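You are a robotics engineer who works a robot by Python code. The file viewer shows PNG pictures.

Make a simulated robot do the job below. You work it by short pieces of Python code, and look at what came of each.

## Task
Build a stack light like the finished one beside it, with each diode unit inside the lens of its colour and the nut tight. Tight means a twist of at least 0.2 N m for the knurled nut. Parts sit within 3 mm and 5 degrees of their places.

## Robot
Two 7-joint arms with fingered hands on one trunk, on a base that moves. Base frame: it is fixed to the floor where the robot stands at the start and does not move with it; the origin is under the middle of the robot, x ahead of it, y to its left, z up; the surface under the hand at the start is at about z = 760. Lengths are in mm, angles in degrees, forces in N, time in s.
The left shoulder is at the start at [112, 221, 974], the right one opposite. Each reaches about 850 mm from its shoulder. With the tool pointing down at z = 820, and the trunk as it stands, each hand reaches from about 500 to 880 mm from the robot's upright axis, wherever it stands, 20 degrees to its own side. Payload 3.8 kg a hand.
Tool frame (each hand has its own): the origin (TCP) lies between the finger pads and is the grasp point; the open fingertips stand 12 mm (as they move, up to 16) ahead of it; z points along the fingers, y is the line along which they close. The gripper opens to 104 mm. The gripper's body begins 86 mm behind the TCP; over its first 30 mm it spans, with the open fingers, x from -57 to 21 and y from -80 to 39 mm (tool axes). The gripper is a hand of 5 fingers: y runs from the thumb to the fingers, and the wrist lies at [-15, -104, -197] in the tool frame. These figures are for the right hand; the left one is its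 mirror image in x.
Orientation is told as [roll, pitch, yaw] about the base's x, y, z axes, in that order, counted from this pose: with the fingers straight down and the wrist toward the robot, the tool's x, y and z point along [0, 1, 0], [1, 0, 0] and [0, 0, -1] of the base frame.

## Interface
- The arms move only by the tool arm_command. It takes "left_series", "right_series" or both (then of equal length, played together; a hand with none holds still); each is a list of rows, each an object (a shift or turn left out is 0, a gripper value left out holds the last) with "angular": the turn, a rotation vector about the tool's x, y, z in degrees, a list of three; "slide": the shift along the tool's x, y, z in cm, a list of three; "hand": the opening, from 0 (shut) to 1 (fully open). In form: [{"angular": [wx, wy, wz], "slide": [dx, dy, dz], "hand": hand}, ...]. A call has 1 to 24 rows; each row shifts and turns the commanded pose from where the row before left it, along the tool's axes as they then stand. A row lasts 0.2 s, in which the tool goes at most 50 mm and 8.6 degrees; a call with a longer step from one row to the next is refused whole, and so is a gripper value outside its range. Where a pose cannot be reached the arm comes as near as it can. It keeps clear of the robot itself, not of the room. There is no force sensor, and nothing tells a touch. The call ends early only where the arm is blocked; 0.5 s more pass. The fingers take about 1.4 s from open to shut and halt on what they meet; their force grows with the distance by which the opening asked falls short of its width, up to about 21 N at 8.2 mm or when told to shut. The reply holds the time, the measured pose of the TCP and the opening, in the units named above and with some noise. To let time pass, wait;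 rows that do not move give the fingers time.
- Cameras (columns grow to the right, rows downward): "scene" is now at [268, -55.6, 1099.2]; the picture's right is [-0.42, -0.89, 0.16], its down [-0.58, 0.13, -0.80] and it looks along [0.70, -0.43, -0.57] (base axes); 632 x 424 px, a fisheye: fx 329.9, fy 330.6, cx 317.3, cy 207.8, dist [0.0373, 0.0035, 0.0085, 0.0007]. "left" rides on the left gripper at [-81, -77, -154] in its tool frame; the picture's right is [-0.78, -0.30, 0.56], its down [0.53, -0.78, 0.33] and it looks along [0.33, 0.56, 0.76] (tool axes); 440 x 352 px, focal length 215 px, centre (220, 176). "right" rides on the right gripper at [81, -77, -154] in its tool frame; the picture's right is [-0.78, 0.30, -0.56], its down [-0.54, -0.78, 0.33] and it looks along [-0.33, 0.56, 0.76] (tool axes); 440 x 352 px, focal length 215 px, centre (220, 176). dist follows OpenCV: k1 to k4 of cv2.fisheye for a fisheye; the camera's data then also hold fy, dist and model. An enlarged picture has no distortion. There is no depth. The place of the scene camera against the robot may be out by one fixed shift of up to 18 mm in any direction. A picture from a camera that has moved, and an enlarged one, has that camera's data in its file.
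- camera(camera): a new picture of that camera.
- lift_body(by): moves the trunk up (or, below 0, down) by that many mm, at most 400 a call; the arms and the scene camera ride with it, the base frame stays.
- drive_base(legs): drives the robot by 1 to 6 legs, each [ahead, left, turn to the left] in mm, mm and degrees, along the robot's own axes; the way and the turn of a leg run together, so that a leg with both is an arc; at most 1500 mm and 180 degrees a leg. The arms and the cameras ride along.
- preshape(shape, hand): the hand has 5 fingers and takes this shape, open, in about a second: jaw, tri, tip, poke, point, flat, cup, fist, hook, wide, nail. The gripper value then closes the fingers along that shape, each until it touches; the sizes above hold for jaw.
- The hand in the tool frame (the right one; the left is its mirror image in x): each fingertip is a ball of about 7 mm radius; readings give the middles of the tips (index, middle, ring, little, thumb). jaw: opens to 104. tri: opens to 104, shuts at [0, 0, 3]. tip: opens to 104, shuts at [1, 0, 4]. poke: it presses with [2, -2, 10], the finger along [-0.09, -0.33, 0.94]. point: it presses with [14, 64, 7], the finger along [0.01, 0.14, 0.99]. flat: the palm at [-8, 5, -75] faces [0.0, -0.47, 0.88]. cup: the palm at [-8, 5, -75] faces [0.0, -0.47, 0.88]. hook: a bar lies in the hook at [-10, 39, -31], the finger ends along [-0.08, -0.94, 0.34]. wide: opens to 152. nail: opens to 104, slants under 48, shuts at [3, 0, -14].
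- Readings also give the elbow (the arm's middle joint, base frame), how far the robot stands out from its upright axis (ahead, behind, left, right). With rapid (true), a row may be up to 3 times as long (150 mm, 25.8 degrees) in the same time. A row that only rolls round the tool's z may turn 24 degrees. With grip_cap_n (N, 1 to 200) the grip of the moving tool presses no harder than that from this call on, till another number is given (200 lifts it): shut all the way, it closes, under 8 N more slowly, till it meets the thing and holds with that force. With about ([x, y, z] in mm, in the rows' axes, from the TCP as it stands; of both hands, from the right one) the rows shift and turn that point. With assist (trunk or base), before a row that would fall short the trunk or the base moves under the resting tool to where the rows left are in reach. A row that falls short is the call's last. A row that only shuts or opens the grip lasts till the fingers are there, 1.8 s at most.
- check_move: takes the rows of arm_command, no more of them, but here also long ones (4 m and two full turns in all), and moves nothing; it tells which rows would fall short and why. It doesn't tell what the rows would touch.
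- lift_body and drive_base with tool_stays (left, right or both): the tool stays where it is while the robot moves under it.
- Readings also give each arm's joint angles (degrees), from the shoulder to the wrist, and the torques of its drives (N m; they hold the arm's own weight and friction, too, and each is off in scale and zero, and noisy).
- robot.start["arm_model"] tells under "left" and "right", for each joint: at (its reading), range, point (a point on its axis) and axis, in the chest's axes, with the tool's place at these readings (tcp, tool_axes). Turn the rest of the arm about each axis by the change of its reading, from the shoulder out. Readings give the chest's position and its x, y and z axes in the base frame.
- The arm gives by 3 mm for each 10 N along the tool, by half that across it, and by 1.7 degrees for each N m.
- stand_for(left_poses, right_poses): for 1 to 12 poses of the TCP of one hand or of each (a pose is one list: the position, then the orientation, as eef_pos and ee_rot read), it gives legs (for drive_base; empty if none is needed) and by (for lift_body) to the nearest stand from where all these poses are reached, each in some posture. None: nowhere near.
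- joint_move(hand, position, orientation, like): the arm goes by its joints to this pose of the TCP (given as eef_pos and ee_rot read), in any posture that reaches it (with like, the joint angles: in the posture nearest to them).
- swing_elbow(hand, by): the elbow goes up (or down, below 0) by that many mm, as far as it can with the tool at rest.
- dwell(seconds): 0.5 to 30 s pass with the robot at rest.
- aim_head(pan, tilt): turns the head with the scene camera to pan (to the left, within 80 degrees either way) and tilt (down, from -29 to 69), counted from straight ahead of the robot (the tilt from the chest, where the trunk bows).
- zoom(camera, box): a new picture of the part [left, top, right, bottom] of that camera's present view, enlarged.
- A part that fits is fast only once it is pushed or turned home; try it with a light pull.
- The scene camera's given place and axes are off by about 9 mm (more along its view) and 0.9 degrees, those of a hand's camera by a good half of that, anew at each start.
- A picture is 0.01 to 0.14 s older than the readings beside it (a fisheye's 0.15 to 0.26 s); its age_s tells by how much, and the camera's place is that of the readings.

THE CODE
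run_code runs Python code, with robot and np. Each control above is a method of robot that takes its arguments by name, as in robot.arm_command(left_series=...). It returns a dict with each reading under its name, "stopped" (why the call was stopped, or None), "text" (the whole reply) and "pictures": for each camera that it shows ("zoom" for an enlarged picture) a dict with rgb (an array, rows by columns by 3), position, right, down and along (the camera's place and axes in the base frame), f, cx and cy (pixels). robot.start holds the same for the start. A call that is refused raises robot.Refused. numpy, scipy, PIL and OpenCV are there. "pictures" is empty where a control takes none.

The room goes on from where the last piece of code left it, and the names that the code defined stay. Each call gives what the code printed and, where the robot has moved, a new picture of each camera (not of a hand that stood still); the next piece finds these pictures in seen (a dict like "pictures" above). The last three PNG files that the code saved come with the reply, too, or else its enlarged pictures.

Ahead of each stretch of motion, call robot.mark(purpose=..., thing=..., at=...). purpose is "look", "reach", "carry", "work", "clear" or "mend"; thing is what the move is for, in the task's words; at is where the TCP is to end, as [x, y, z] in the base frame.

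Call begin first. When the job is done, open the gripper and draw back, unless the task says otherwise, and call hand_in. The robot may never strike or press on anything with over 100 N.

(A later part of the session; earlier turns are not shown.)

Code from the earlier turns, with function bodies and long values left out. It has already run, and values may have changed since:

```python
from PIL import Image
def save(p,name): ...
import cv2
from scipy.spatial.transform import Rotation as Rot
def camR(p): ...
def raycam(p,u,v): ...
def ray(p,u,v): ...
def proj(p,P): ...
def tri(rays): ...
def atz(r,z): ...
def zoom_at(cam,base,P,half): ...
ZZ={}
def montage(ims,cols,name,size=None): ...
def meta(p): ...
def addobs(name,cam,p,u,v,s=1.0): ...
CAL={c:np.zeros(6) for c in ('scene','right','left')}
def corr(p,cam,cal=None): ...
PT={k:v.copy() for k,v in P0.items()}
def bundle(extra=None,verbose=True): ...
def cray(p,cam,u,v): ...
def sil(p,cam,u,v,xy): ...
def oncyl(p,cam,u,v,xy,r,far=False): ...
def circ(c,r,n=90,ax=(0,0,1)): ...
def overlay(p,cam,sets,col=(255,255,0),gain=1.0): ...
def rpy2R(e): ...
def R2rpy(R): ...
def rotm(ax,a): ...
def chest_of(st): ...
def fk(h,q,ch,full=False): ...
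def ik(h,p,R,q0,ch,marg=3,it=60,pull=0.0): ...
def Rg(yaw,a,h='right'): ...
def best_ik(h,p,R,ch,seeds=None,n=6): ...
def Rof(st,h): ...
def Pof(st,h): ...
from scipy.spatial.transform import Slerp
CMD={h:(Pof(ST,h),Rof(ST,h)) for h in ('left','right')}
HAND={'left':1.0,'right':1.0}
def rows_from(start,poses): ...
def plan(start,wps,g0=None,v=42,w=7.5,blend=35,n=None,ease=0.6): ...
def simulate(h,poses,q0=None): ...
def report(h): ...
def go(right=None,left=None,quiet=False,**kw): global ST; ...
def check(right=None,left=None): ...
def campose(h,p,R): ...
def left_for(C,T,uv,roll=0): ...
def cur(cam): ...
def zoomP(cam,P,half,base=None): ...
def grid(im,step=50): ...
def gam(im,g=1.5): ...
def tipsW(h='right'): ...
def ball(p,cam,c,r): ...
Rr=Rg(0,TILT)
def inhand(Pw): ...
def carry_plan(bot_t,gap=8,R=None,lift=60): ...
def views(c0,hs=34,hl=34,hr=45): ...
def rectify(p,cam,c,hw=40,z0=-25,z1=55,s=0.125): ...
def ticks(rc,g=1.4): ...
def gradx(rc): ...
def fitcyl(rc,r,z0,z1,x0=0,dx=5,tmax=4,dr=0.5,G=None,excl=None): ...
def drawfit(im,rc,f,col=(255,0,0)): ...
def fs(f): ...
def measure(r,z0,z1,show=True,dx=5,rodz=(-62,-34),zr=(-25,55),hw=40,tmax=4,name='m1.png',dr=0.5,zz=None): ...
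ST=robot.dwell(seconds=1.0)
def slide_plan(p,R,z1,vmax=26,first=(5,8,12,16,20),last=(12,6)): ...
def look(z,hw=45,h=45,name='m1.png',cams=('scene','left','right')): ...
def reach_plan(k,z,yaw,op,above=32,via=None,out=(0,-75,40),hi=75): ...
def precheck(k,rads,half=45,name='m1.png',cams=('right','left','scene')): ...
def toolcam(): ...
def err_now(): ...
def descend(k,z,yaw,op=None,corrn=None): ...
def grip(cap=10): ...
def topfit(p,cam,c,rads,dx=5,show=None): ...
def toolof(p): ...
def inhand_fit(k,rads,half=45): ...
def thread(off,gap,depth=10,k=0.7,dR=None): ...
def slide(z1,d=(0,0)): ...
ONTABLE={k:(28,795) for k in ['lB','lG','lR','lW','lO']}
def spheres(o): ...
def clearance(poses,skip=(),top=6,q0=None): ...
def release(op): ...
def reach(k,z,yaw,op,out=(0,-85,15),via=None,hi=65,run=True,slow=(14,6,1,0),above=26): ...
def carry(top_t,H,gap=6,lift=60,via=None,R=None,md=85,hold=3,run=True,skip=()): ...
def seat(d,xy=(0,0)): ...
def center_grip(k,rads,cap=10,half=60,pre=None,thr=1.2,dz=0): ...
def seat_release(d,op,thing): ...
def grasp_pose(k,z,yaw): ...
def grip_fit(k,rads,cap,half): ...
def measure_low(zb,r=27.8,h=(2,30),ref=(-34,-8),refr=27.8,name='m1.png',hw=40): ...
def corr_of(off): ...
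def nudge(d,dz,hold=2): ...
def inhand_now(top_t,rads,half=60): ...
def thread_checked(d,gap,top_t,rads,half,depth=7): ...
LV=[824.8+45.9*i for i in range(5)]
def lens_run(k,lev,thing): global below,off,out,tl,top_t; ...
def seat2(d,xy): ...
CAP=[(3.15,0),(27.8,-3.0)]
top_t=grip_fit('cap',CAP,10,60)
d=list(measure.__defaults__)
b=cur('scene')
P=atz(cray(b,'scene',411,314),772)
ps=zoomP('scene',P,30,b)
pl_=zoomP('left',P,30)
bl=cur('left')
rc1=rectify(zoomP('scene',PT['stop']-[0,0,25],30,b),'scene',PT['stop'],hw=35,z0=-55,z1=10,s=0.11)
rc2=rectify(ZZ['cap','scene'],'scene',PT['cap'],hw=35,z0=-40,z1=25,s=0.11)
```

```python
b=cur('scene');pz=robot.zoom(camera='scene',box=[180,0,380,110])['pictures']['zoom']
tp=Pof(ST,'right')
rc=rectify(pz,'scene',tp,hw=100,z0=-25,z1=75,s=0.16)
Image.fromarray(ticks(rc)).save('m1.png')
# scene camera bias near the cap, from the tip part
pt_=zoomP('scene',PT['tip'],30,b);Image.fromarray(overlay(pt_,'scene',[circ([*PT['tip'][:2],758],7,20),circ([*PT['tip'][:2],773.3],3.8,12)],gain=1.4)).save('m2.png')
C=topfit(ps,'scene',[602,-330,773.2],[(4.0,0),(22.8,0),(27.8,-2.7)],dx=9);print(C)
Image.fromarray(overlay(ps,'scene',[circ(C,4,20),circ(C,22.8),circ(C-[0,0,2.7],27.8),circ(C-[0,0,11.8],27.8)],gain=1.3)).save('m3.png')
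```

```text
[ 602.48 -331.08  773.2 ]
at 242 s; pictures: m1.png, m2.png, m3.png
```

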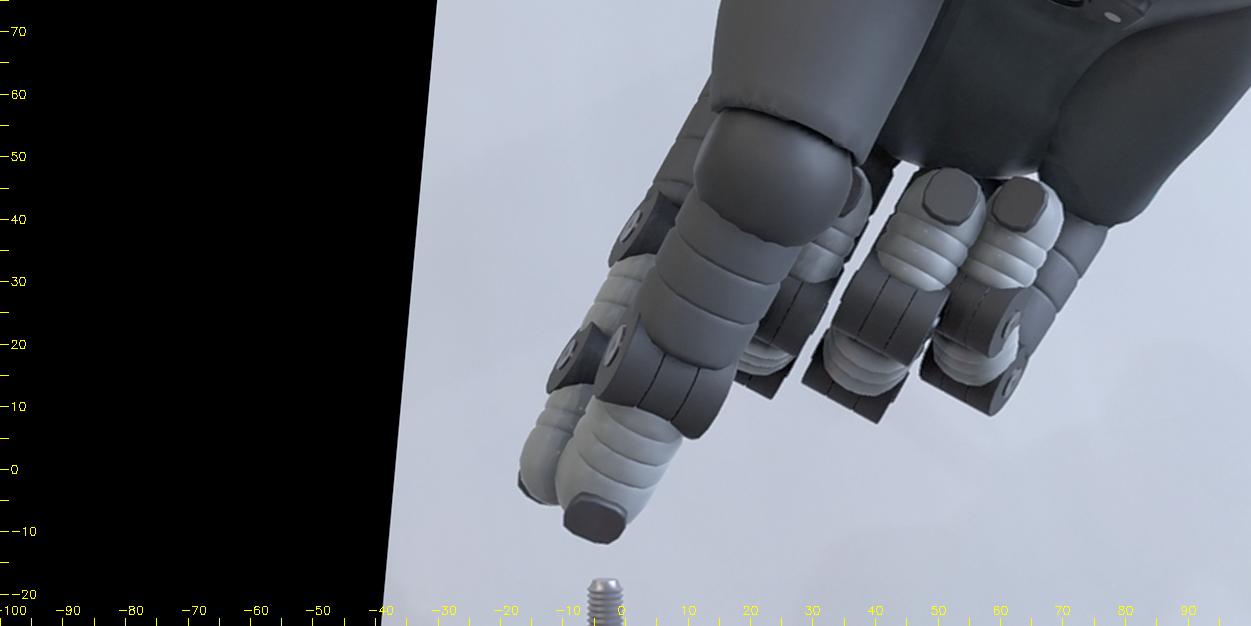

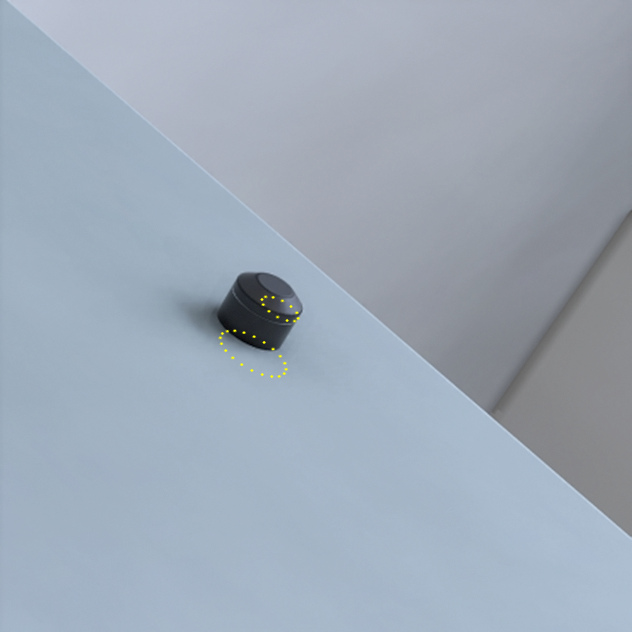

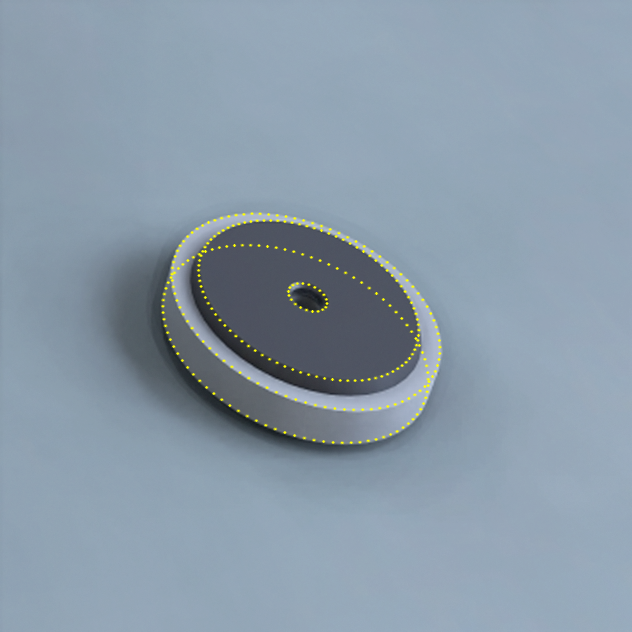

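```python
CONT=np.array([0,-1.0,7.5])
CAPP=np.array([605.,-330.,773.2]);ONTABLE['cap']=(28,773);PT['cap']=CAPP
def spheres(o):
    y=o*104/2+8
    return {'idx':[(0,y,5,8),(2,y+4,-18,10),(6,max(y+6,35),-40,11),(10,max(y,45),-60,12),(12,35,-90,14)],
     'thumb':[(0,-y,4,9),(0,-y-4,-18,12),(2,-max(y,35),-50,14),(3,-42,-80,22)],
     'curl':[(-9,0,-34,9),(-10,25,-30,11),(-26,0,-42,9),(-28,25,-36,11),(-42,0,-50,9),(-45,22,-46,11),(-46,20,-80,13)],
     'palm':[(-15,0,-105,38),(-15,-35,-115,38),(-15,-70,-153,42),(-15,-104,-197,55)],'cam':[(85,-84,-163,31),(45,-75,-155,15)]}
save_cmd=dict(CMD)
for yaw0,yaw1 in ((50,-30),(65,-20),(80,-10)):
    Ra=Rg(yaw0,-52);Rb_=Rg(yaw1,58)
    g=np.r_[CAPP[:2],766]-Ra@CONT
    pr=plan(CMD['right'],[(np.array([560,-130,1110.]),Rr,0.5),(g+[0,0,75],Ra,0.72)],g0=0.0)+[(g,Ra,0.72)]
    clearance(pr);qs=simulate('right',pr);print(np.round(qs[-2][0]),np.round(qs[-1][0]))
    e=np.r_[CAPP[:2],786]-Rb_@CONT
    pr2=plan((g,Ra),[(g+[0,0,35],Ra),(e+[0,0,25],Rb_),(e,Rb_)])
    CMD['right']=(g,Ra);HAND['right']=0.5
    clearance(pr2,q0=qs[-1][0],skip=('cap',));print(np.round(simulate('right',pr2,qs[-1][0])[-1][0]))
    CMD.update(save_cmd);HAND['right']=0.0
```

```text
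17 rows, ik 0.0; table-thumb 1@16; table-idx 2@16; cap-thumb 8@16; cap-idx 10@16; rod-thumb 12@0; cap-curl 14@16
[101.  86. -78. 129.  43. -48.  -8.] [ 93.  85. -85. 127.  26. -42.   4.]
20 rows, ik 0.0; table-curl 7@19; table-thumb 9@0; table-idx 9@0; table-cam 23@0; table-palm 37@19; table-arm 79@19
[ 93.  94. -88. 113.  77.  -9.  77.]
18 rows, ik 0.0; table-thumb 1@17; table-idx 2@17; cap-thumb 8@17; cap-idx 10@17; rod-thumb 12@0; cap-curl 14@17
[ 96.  92. -74. 125.  67. -33. -38.] [ 90.  90. -81. 123.  49. -23. -25.]
20 rows, ik 0.0; table-curl 7@19; table-thumb 9@0; table-idx 9@0; table-cam 23@0; table-palm 37@19; table-arm 79@19
[ 89.  92. -84. 105. 138. -17.  13.]
19 rows, ik 0.0; table-thumb 1@18; table-idx 2@18; cap-thumb 8@18; cap-idx 10@18; rod-thumb 12@0; cap-curl 14@18
[ 91.  93. -70. 117. 107. -31. -83.] [ 86.  91. -77. 116. 108. -20. -91.]
21 rows, ik 0.0; table-curl 7@20; table-thumb 9@0; table-idx 9@0; table-cam 23@0; table-palm 37@20; tip-palm 71@20
[ 84.  87. -77.  96. 151. -30.  -4.]
at 242 s; pictures: none, as the robot has not moved
```

```python
yaw0,yaw1=52,-48
Ra=Rg(yaw0,-52);Rb_=Rg(yaw1,58)
g=np.r_[CAPP[:2],766]-Ra@CONT
pr=plan(CMD['right'],[(np.array([555,-130,1110.]),Rr,0.5),(g+[0,0,100],Ra,0.74),(g+[0,0,55],Ra,0.74)],g0=0.0);pr+=[pr[-1]]
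clearance(pr);qs=simulate('right',pr+[(g,Ra,None)])
e=np.r_[CAPP[:2],786]-Rb_@CONT
pr2=plan((g,Ra),[(g+[0,0,35],Ra),(e+[0,0,25],Rb_),(e,Rb_)])
print(len(pr2),np.round([q for q,_ in simulate('right',pr2,qs[-1][0])][::3]))
a={'right_series':rows_from(CMD['right'],pr)};t=robot.check_move(**a)['text'];print(t)
if t.startswith('every'):
    robot.mark(purpose='mend',thing='grey cap',at=[float(x) for x in np.round(g)])
    go(right=pr);err_now()
    precheck('cap',[(4.0,0),(22.8,0),(27.8,-2.7)],half=55,cams=('right','scene'))
```

```text
18 rows, ik 0.0; rod-thumb 12@0; rod-idx 16@0; cap-thumb 44@17; cap-idx 45@17; rod-curl 47@0; stack-thumb 49@0
21 [[ 95.  87. -82. 128.  33. -41.  -3.]
 [ 96.  88. -80. 127.  38. -39.  14.]
 [ 96.  90. -80. 126.  38. -36.  35.]
 [ 95.  92. -81. 125.  36. -34.  58.]
 [ 95.  94. -83. 125.  33. -32.  82.]
 [ 96.  95. -85. 125.  28. -31. 107.]
 [ 97.  96. -88. 126.  24. -32. 133.]]
every row is in reach
right fingertips at the last pose, as now bent (base frame): [[600.0, -323.0, 817.0], [567.0, -304.0, 867.0], [569.0, -310.0, 884.0], [571.0, -311.0, 896.0], [599.0, -331.0, 824.0]]
right at [ 599.4 -326.9  825.6] [-52.1, -0.3, 52.0] err [-1.56 -1.33 -0.02] [ 0.17 -0.26 -0.  ] open 80.9 q [98.7, 88.0, -79.2, 129.2, 41.6, -43.7, -8.1] tau [8.18, 1.48, 6.76, 0.22, -0.4, 0.51, 0.08]
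err cam [-1.93 -1.79  0.36] err reading [-1.56 -1.33 -0.02]
at 246 s; pictures: scene, right, m1.png
```

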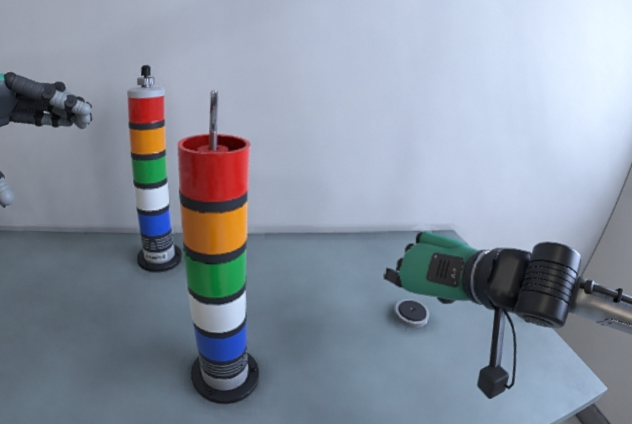

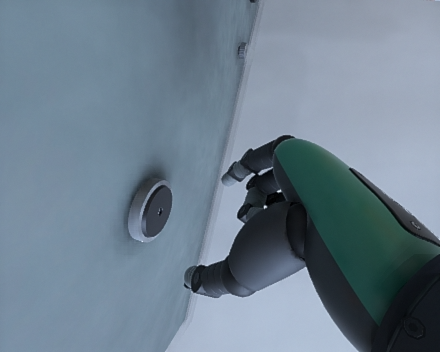

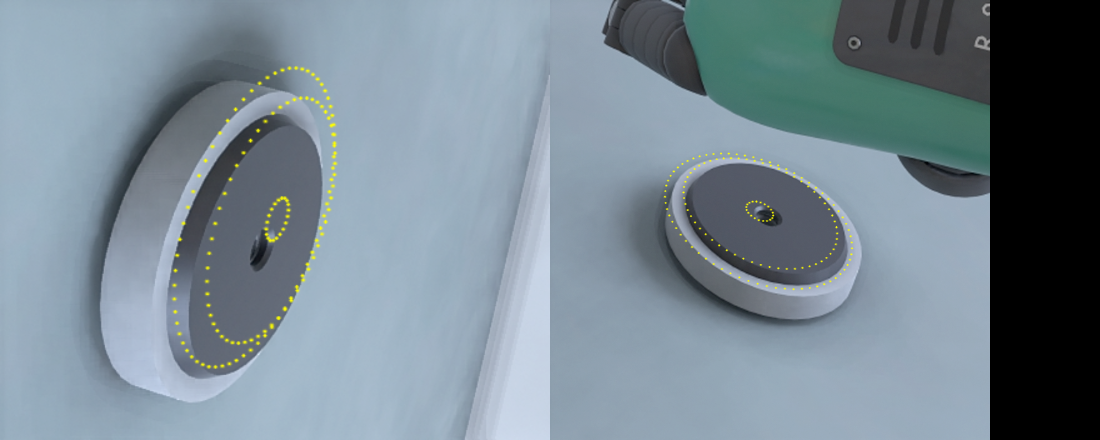

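```python
UC=[(4.0,0),(22.8,0),(27.8,-2.7)]
p=zoomP('right',CAPP+[-6,-3,0],50)
c=topfit(p,'right',CAPP+[-6,-2,0],UC,dx=7);print(c)
Image.fromarray(cv2.resize(overlay(p,'right',[circ(c+[0,0,dz],r,int(12+2*r)) for r,dz in UC+[(27.8,-11.8)]],gain=1.3),(880,704))).save('m1.png')
ps=zoomP('scene',CAPP,30);cs=topfit(ps,'scene',[602,-331,773.2],UC,dx=5);print(cs)
print(tri([cray(p,'right',*proj(corr(p,'right'),c)),cray(ps,'scene',*proj(corr(ps,'scene'),cs))]))
print(ST['right_fingertips'])
```

```text
[ 601.6  -335.28  773.2 ]
[ 602.52 -331.2   773.2 ]
(array([ 606.57, -335.87,  769.81]), [1.344610376902541, 1.3446103769025106])
[[0.1, 45.7, 4.6], [-8.5, -3.8, -47.9], [-25.5, -6.9, -54.7], [-36.8, -9.1, -61.9], [-0.6, -46.4, 2.9]]
at 246 s; pictures: m1.png
```

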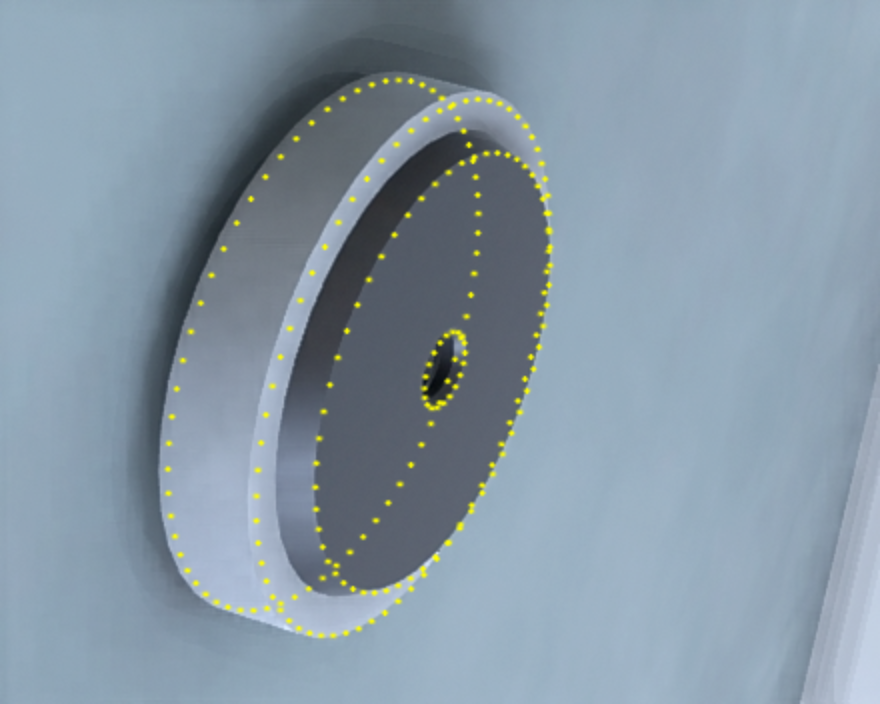

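```python
CAPP=np.array([599.6,-334.4,774.2]);PT['cap']=CAPP
g=np.r_[CAPP[:2],766.9]-Ra@CONT+[1.2,1.0,0]
pr=[(g+[0,0,z],Ra,0.72) for z in (40,24,12,5,1,0,0)]
clearance(pr);go(right=pr);err_now()
UC=[(4.0,0),(22.8,0),(27.8,-2.8),(27.8,-12.0)]
p=zoomP('right',CAPP,62);tp,tR=toolof(p)
c=topfit(p,'right',CAPP,UC[:3],dx=5);print(c,'in tool',tR.T@(c-[0,0,7.4]-tp))
T=tipsW()
Image.fromarray(cv2.resize(overlay(p,'right',[circ(c+[0,0,dz],r,int(12+2*r)) for r,dz in UC],gain=1.4),(880,704))).save('m1.png')
Image.fromarray(gam(zoomP('scene',CAPP,40)['rgb'])).save('m2.png')
```

```text
7 rows, ik 0.0; table-thumb 2@5; table-idx 2@5; cap-thumb 6@4; cap-idx 12@4; cap-curl 15@5; table-cam 16@5
right at [ 595.2 -330.3  772. ] [-52.0, -0.2, 52.2] err [-1.56 -1.33  0.48] [ 0.16 -0.12  0.2 ] open 75.3 q [92.3, 88.0, -83.0, 128.4, 28.3, -38.6, 1.0] tau [7.63, 3.4, 6.78, 1.08, -0.46, 0.53, 0.09]
err cam [-2.14 -0.61 -0.06] err reading [-1.56 -1.33  0.48]
[ 598.2  -332.98  774.2 ] in tool [ 0.65 -0.49  6.74]
at 248 s; pictures: scene, right, m1.png, m2.png
```

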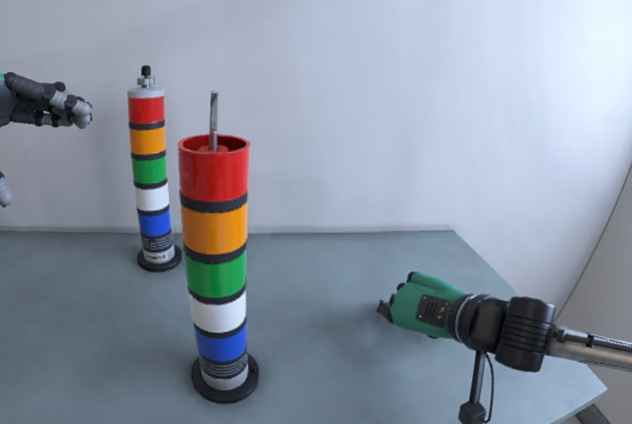

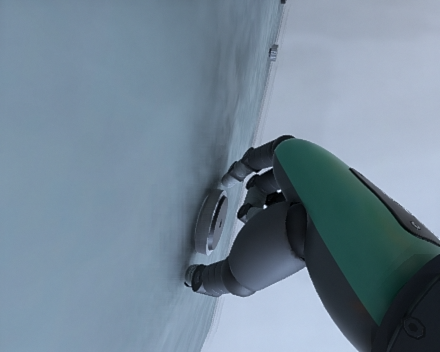

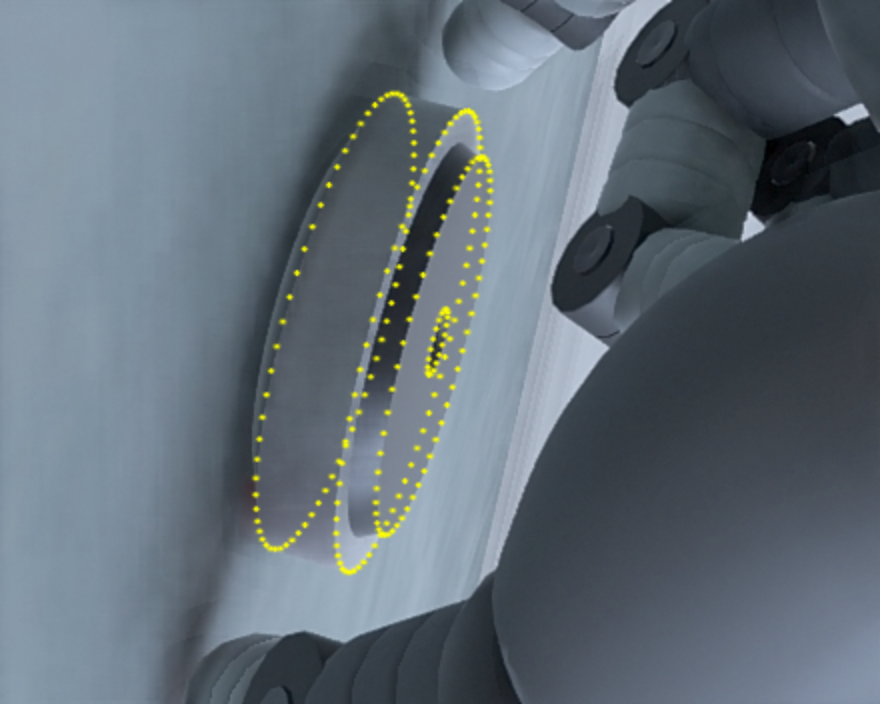

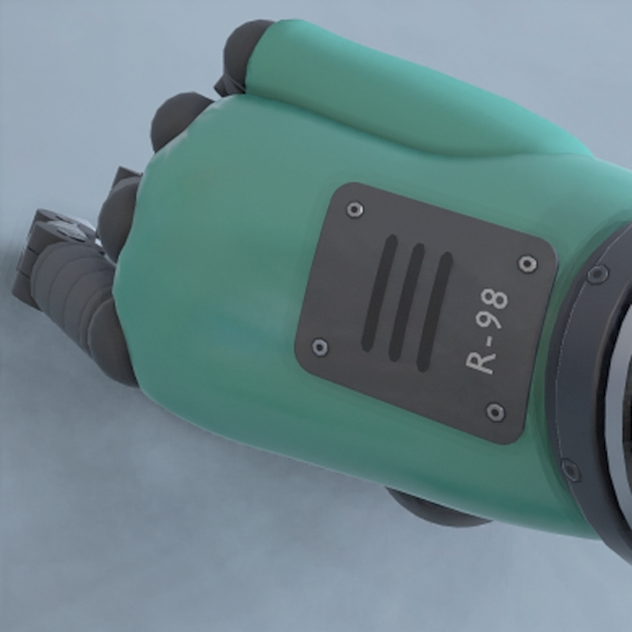

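```python
p=zoomP('right',CAPP,80);tp,tR=toolof(p)
Tt=np.array(ST['right_fingertips']);print(Tt[[0,4]]);T=np.array([tp+tR@t for t in Tt]);print(T[[0,4]])
q=corr(p,'right')
# straighten the view: image up = world up, centred on the cap
def upright(p,cam,c,f=1500,W=1100,H=500):
    q=corr(p,cam);d=np.asarray(c)-q['position'];d/=np.linalg.norm(d);r=np.cross(d,[0,0,1.]);r/=np.linalg.norm(r);dn=np.cross(d,r)
    u,v=np.meshgrid(np.arange(W)-W/2,np.arange(H)-H/2);P=q['position']+d*f+u[...,None]*r+v[...,None]*dn
    uv=proj(q,P).astype(np.float32);im=cv2.remap(np.asarray(p['rgb']).astype(np.uint8),uv[...,0],uv[...,1],cv2.INTER_CUBIC)
    return dict(rgb=im,position=q['position'],right=r,down=dn,along=d,f=f,cx=W/2,cy=H/2)
CAL['none']=np.zeros(6)
u=upright(p,'right',c-[0,0,7])
line=np.array([c-[0,0,7.4]+tR[:,1]*s for s in np.arange(-60,61,2)])
im=overlay(u,'none',[ball(u,'none',T[0],7),ball(u,'none',T[4],7),line,line-[0,0,8.8]],gain=1.6)
Image.fromarray(im).save('m1.png');del CAL['none']
```

```text
[[  0.2  44.6   4.4]
 [ -0.3 -43.8   2.8]]
[[ 624.75 -296.51  768.78]
 [ 569.51 -365.54  769.78]]
at 248 s; pictures: m1.png
```

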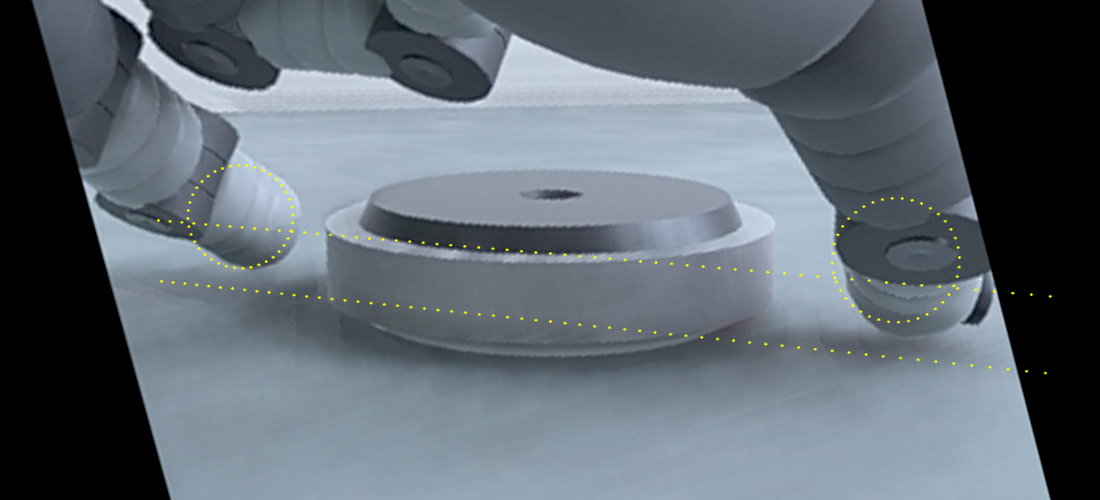

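```python
def upview(c,half=80,cam='right',f=1500,sets=(),gain=1.6,W=1100,H=500):
    p=zoomP(cam,c,half);CAL['none']=np.zeros(6);u=upright(p,cam,c,f=f,W=W,H=H);im=overlay(u,'none',sets,gain=gain);del CAL['none'];return im
grip(10)
i1=upview(c-[0,0,7],W=900,H=400)
p0,R=CMD['right']
go(right=[(p0+[0,0,z],R,None) for z in (5,14,24,30,30)]);print(ST['right_fingertips'])
i2=upview(c+[0,0,23],W=900,H=400)
montage([i1,i2],1,'m1.png')
```

```text
right at [ 595.2 -330.2  772. ] [-52.0, -0.2, 52.2] err [-1.56 -1.23  0.48] [ 0.16 -0.12  0.2 ] open 48.5 q [92.3, 88.0, -83.0, 128.4, 28.3, -38.6, 1.0] tau [8.09, 2.98, 6.7, 1.0, -0.5, 0.5, 0.08]
[[0.1, 29.3, 3.8], [-8.8, -4.1, -53.5], [-25.1, -7.1, -61.0], [-36.2, -7.0, -65.7], [-0.2, -36.2, 2.9]]
right at [ 596.  -327.5  800.7] [-52.0, -0.2, 52.2] err [-0.76  1.47 -0.82] [ 0.16 -0.12  0.2 ] open 48.5 q [94.7, 88.6, -79.7, 129.4, 36.0, -41.2, -4.3] tau [8.1, 2.89, 6.96, 0.7, -0.45, 0.48, 0.04]
[[-0.8, 28.0, 3.4], [-9.0, -2.9, -58.3], [-24.7, -5.1, -65.4], [-36.7, -5.7, -70.6], [-0.2, -36.8, 3.0]]
at 251 s; pictures: scene, right, m1.png
```

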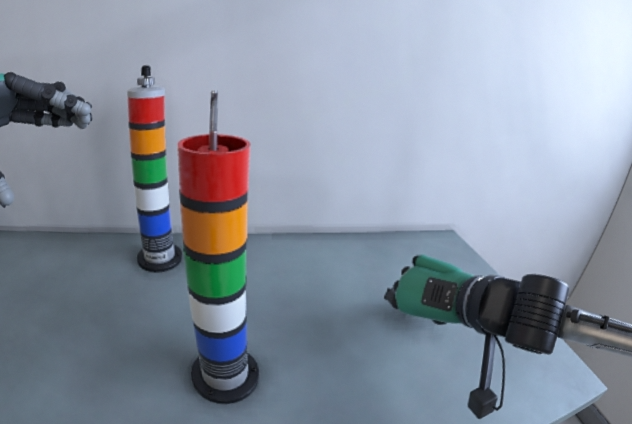

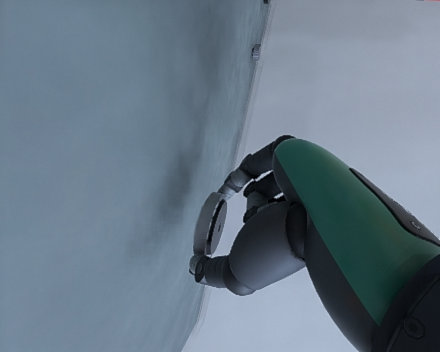

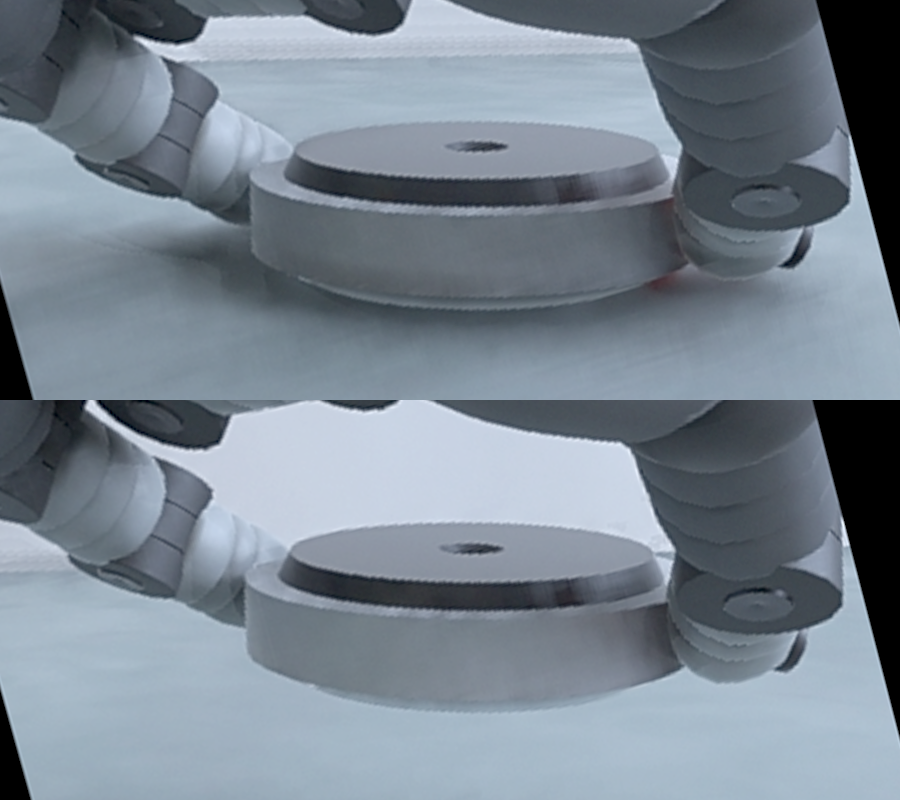

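```python
CC=np.array([0.6,-4.0,7.0])
p0,R=CMD['right'];c0=p0+R@CC;c1=np.array([c0[0]+10,c0[1]+10,797.])
sl=Slerp([0,1],Rot.from_matrix([R,Rb_]));n=21
wt=np.ones(n);wt[0]=wt[-1]=0.55;ts=np.cumsum(wt)/wt.sum()
pr=[]
for t in ts:
    Rt=sl(min(t,1)).as_matrix();cc=c0*(1-t)+c1*t+[0,0,6*np.sin(np.pi*t)];pr.append((cc-Rt@CC,Rt,None))
pr.append(pr[-1]);HAND['right']=0.5;clearance(pr,skip=('cap',));HAND['right']=0.0
print(max(np.linalg.norm(r['angular']) for r in rows_from(CMD['right'],pr)))
a={'right_series':rows_from(CMD['right'],pr)};t=robot.check_move(**a)['text'];print(t)
if t.startswith('every'):
    robot.mark(purpose='mend',thing='grey cap',at=[float(x) for x in np.round(pr[-1][0])])
    go(right=pr);print(ST['right_fingertips'])
    montage([gam(zoomP('scene',c1,45)['rgb']),gam(zoomP('right',c1,70)['rgb']),gam(zoomP('left',c1,30)['rgb'])],3,'m1.png')
```

```text
22 rows, ik 0.0; table-curl 17@20; table-thumb 25@9; table-idx 32@20; table-palm 47@20; table-cam 49@0; table-arm 89@20
6.8025706420440795
every row is in reach
right fingertips at the last pose, as now bent (base frame): [[626.0, -351.0, 797.0], [563.0, -368.0, 824.0], [551.0, -374.0, 814.0], [542.0, -381.0, 807.0], [582.0, -303.0, 799.0]]
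right at [ 604.2 -332.5  798.9] [57.9, -0.1, -48.0] err [-2.18 -0.05 -1.3 ] [-0.14  0.01 -0.  ] open 48.6 q [90.3, 94.9, -84.0, 125.8, 18.5, -31.9, 144.0] tau [7.37, 3.37, 7.11, 0.43, -0.49, 0.22, 0.02]
[[-0.1, 29.2, 4.2], [-9.0, -2.9, -58.3], [-25.2, -3.6, -65.0], [-36.7, -5.7, -70.6], [-0.2, -36.8, 3.0]]
at 255 s; pictures: scene, right, m1.png
```

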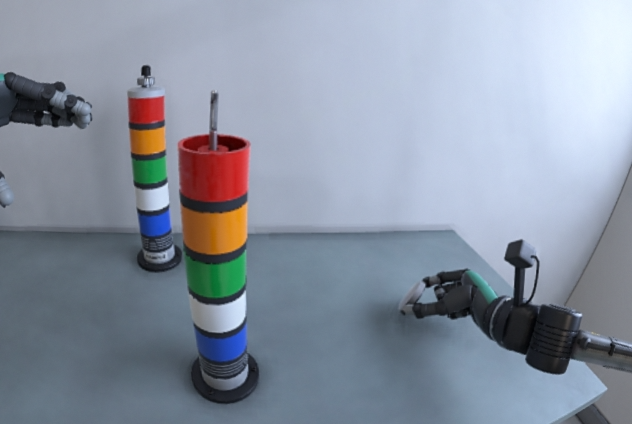

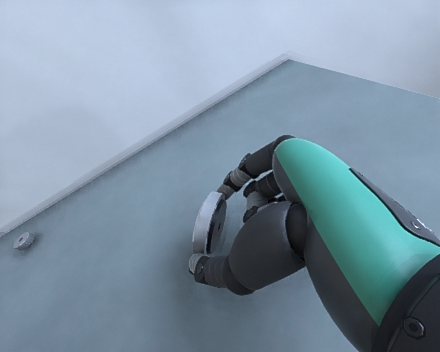

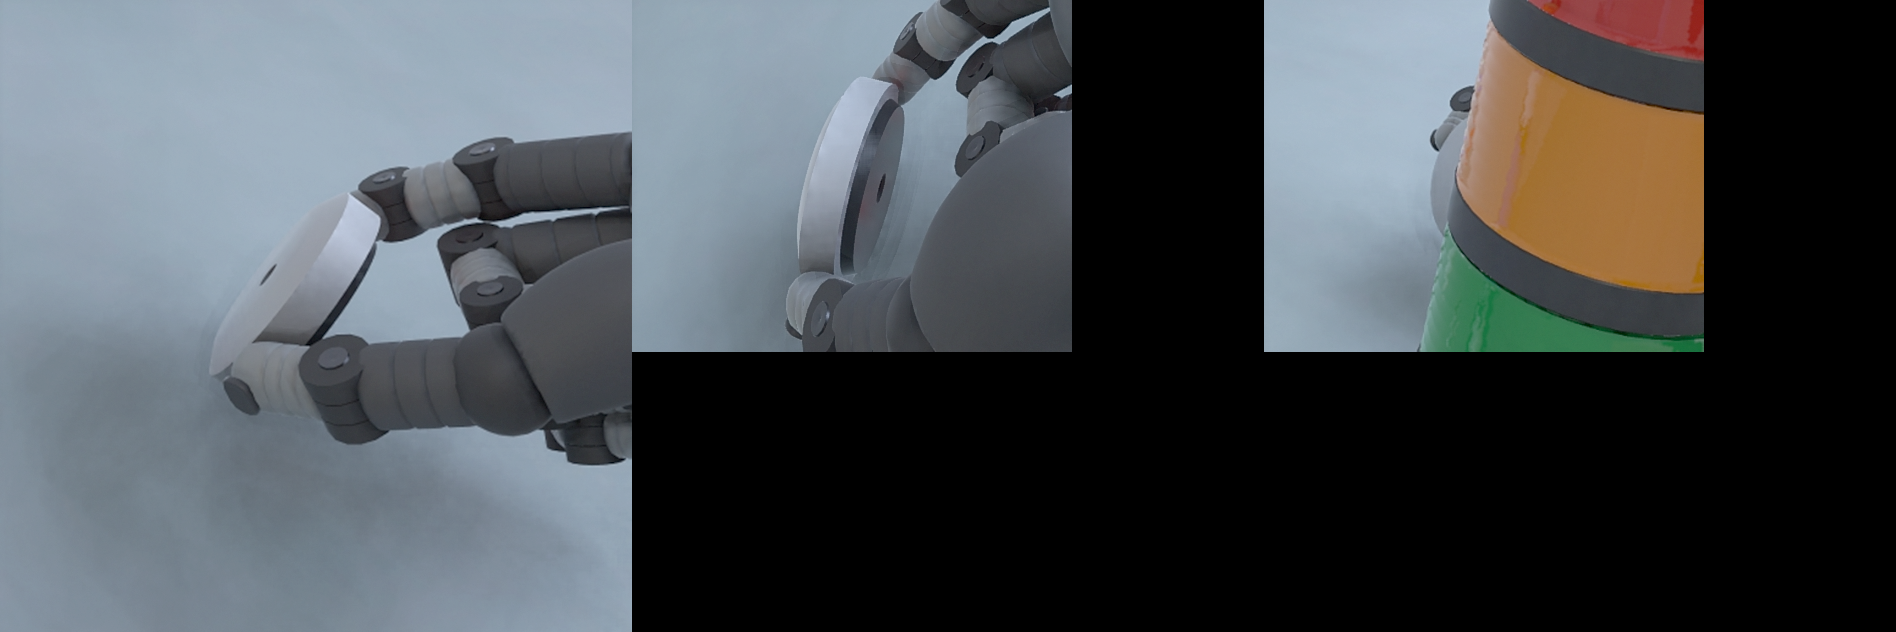

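```python
p0,R=CMD['right'];mh=np.array([-0.743,-0.669,0])
pr=[(p0+[0,0,-4],R,None),(p0+[0,0,-8],R,None),(p0+[0,0,-10.8],R,None),(p0+[0,0,-11.6]+3*mh,R,None),(p0+[0,0,-12.6]+7*mh,R,None)]
go(right=pr,grip_cap_n=4)
i1=gam(zoomP('scene',c1-[0,0,12],45)['rgb'])
release(0.74)
ST=robot.dwell(seconds=0.7)
montage([i1,gam(zoomP('scene',c1-[0,0,12],45)['rgb']),gam(zoomP('right',c1-[0,0,22]+15*mh,70)['rgb'])],3,'m1.png')
```

```text
right at [ 601.  -337.8  788.4] [58.0, -0.1, -47.9] err [-0.18 -0.67  0.8 ] [-0.07 -0.07  0.1 ] open 49.6 q [89.2, 95.5, -85.3, 125.4, 14.5, -30.3, 147.1] tau [6.1, 4.35, 6.48, 0.38, -0.39, 0.18, -0.09]
at 259 s; pictures: scene, right, m1.png
```

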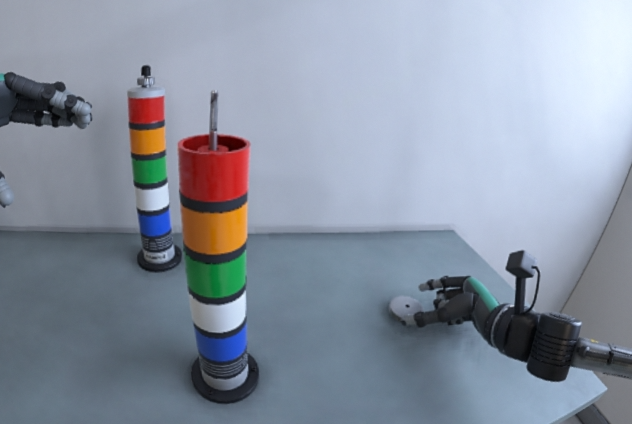

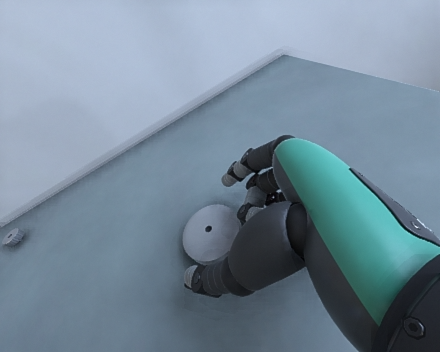

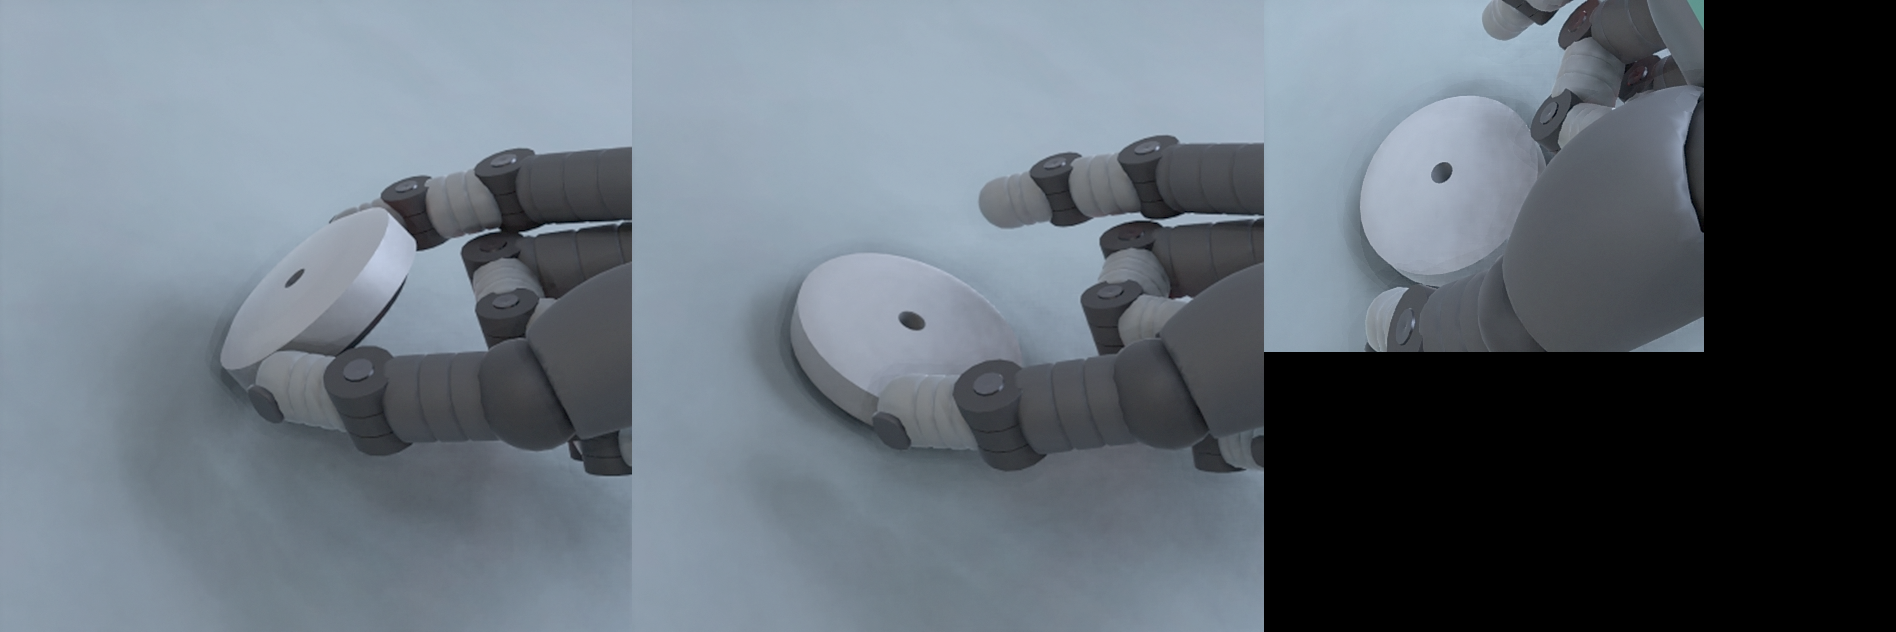

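```python
p=zoomP('right',c1-[0,0,22]+15*mh,70)
c=atz(cray(p,'right',178,172),773.2);c=topfit(p,'right',c,CAP,dx=3);print(c);PT['cap']=c
CHn=chest_of(ST);print(CHn[0])
for dz in (0,80,160):
  for z in (1100,1065):
    s='';q=np.array([140,43,-75,98,96,-80,73.])
    ch=(CHn[0]+[0,0,dz],CHn[1])
    for yaw in (-100,-80,-60,-40,-20,0,20,40,60,80,100,120,140):
        qq,e=best_ik('right',[548,-41,z],Rg(yaw,0),ch,seeds=[q]);s+=f' {yaw}:{e:.0f}({qq[3]:.0f},{qq[5]:.0f},{qq[6]:.0f})'
    print(dz,z,s)
```

```text
[ 608.56 -325.92  773.2 ]
[ 77.1  -0.6 985.1]
0 1100  -100:67(57,-112,133) -80:41(60,-112,118) -60:10(66,-112,104) -40:0(74,-112,92) -20:0(82,-107,78) 0:0(87,-99,61) 20:0(87,-92,41) 40:0(85,-88,20) 60:0(78,-89,-1) 80:0(69,-95,-22) 100:0(56,-105,-42) 120:0(39,-112,-70) 140:27(43,-112,-90)
0 1065  -100:47(59,-112,135) -80:22(64,-112,121) -60:0(71,-112,109) -40:0(81,-112,97) -20:0(89,-105,82) 0:0(93,-96,64) 20:0(94,-89,44) 40:0(91,-85,23) 60:0(85,-86,0) 80:0(76,-91,-21) 100:0(64,-101,-41) 120:0(50,-112,-62) 140:13(44,-112,-92)
80 1100  -100:20(60,-112,136) -80:0(68,-112,125) -60:0(79,-112,116) -40:0(89,-112,103) -20:0(96,-102,87) 0:0(100,-93,68) 20:0(101,-85,48) 40:0(98,-80,25) 60:0(92,-81,1) 80:0(84,-86,-21) 100:0(73,-96,-41) 120:0(61,-108,-60) 140:0(47,-112,-91)
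80 1065  -100:0(61,-112,136) -80:0(73,-112,132) -60:0(84,-112,121) -40:0(94,-110,107) -20:0(101,-100,90) 0:0(105,-91,71) 20:0(106,-82,50) 40:0(103,-77,27) 60:0(97,-77,2) 80:0(89,-83,-21) 100:0(78,-93,-42) 120:0(67,-105,-61) 140:0(55,-112,-84)
160 1100  -100:0(68,-112,147) -80:0(79,-112,139) -60:0(89,-112,126) -40:0(99,-107,111) -20:0(106,-97,94) 0:0(110,-88,75) 20:0(111,-79,53) 40:0(108,-73,29) 60:0(102,-72,3) 80:0(94,-78,-22) 100:0(84,-88,-43) 120:0(73,-100,-62) 140:0(61,-112,-81)
160 1065  -100:0(71,-112,153) -80:0(82,-112,143) -60:0(93,-112,130) -40:0(102,-105,114) -20:0(109,-95,97) 0:0(113,-85,78) 20:0(114,-76,56) 40:0(111,-69,30) 60:0(105,-68,3) 80:0(97,-74,-22) 100:0(87,-84,-44) 120:0(76,-97,-63) 140:0(65,-110,-81)
at 259 s; pictures: 753_zoom.png
```

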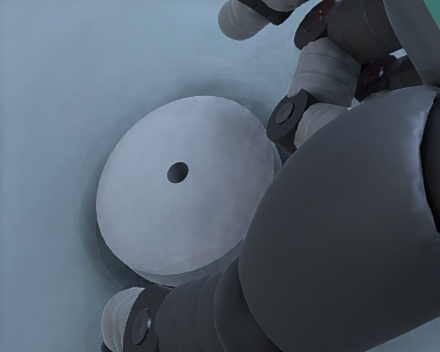

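```python
Rv=Rg(0,0)
p0,R=CMD['right'];top=np.r_[PT['cap'][:2],812]+[1.5,0.8,0]
pr=plan(CMD['right'],[(p0+[0,0,25],Rg(-42,50)),(top,Rv)],blend=20);clearance(pr)
robot.mark(purpose='mend',thing='grey cap',at=[float(x) for x in np.round(np.r_[PT['cap'][:2],774])])
go(right=pr)
ST=robot.preshape(shape='tri',hand='right');HAND['right']=1.0;report('right');print(ST['right_fingertips'])
p=zoomP('right',PT['cap'],50);c=topfit(p,'right',PT['cap'],CAP,dx=4);print(c)
Image.fromarray(overlay(p,'right',[circ(c+[0,0,dz],r,int(12+2*r)) for r,dz in CAP],gain=1.3)).save('m1.png')
```

```text
11 rows, ik 0.0; table-curl 12@0; cap-thumb 14@0; cap-idx 19@0; table-thumb 22@0; table-idx 22@0; cap-curl 25@0
right at [ 608.9 -324.5  810.8] [0.0, 0.3, 0.0] err [-1.16  0.62 -1.2 ] [ 0.   0.3 -0. ] open 79.6 q [96.5, 74.1, -66.5, 108.6, 68.2, -69.2, 35.6] tau [11.56, 2.35, 7.14, 0.27, -0.29, 0.53, 0.01]
right at [ 608.7 -324.4  810.9] [0.1, 0.2, -0.1] err [-1.36  0.72 -1.1 ] [ 0.1  0.2 -0.1] open 94.2 q [96.5, 74.1, -66.5, 108.6, 68.2, -69.2, 35.8] tau [11.04, 2.82, 7.32, 0.55, -0.31, 0.65, 0.01]
[[7.6, 56.3, 2.8], [-9.5, 51.4, 4.7], [-25.0, -7.0, -56.2], [-35.7, -8.4, -62.5], [0.0, -58.9, 2.1]]
[ 608.52 -328.12  773.2 ]
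at 263 s; pictures: scene, right, m1.png
```

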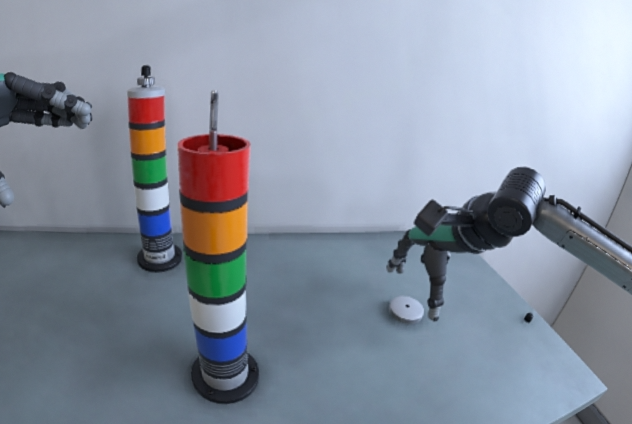

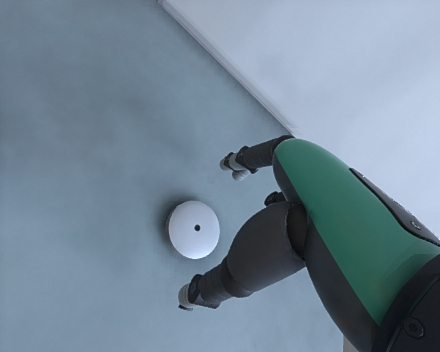

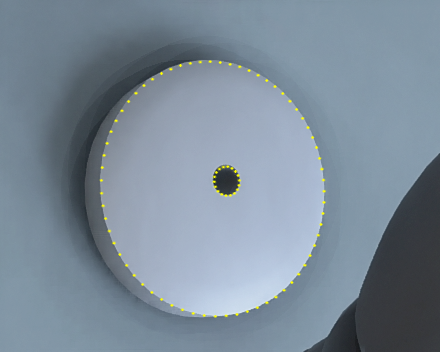

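```python
PT['cap']=np.array([608.5,-327.4,773.2])
g=np.r_[PT['cap'][:2],772.3]+[2.5,0.9,0]
go(right=[(g+[0,0,z],Rv,o) for z,o in ((28,0.9),(16,0.8),(7,0.73),(2,0.72),(0,0.72),(0,0.72))]);err_now();print(ST['right_fingertips'])
grip(12)
i1=gam(zoomP('scene',PT['cap'],36)['rgb'])
top_t=inhand_fit('cap',CAP,half=60);print(top_t)
go(right=[(g+[0,0,z],Rv,None) for z in (6,18,32,40)]);print(ST['right_fingertips'])
print(inhand_now(top_t,CAP,60))
montage([i1,gam(zoomP('scene',PT['cap']+[0,0,40],36)['rgb'])],2,'m1.png')
```

```text
right at [ 610.  -327.5  773.8] [0.1, 0.1, -0.1] err [-1.  -1.   1.5] [ 0.1  0.1 -0.1] open 76.1 q [94.2, 74.8, -70.8, 108.6, 65.1, -63.3, 37.6] tau [10.16, 3.12, 7.14, 0.78, -0.31, 0.6, 0.05]
err cam [-1.38 -1.24  0.08] err reading [-1.  -1.   1.5]
[[9.7, 45.4, 4.2], [-8.4, 44.3, 4.5], [-25.0, -7.0, -56.2], [-35.7, -8.4, -62.5], [0.2, -45.0, 2.2]]
right at [ 610.  -327.4  773.4] [0.1, 0.2, -0.1] err [-1.  -0.9  1.1] [ 0.1  0.2 -0.1] open 49.2 q [94.2, 74.7, -70.9, 108.6, 65.1, -63.3, 37.6] tau [10.65, 2.88, 7.29, 0.63, -0.31, 0.58, 0.04]
[[8.9, 27.0, 4.6], [-8.8, 27.7, 3.9], [-26.0, -6.7, -57.3], [-35.1, -8.4, -63.4], [0.2, -37.1, 3.1]]
moved [-2.72 -0.38  0.  ]
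[-0.1  -3.79 -1.11]
right at [ 609.6 -327.3  811.4] [0.1, 0.2, -0.1] err [-1.4 -0.8 -0.9] [ 0.1  0.2 -0.1] open 46.5 q [97.2, 74.2, -67.7, 108.2, 68.3, -68.6, 35.6] tau [10.73, 1.61, 7.28, 0.18, -0.34, 0.69, 0.03]
[[8.9, 26.4, 4.3], [-9.2, 27.2, 3.8], [-25.1, -6.1, -65.1], [-37.4, -5.2, -70.1], [0.2, -37.1, 3.1]]
[-0.44 -0.14]
at 269 s; pictures: scene, right, m0.png, m1.png
```

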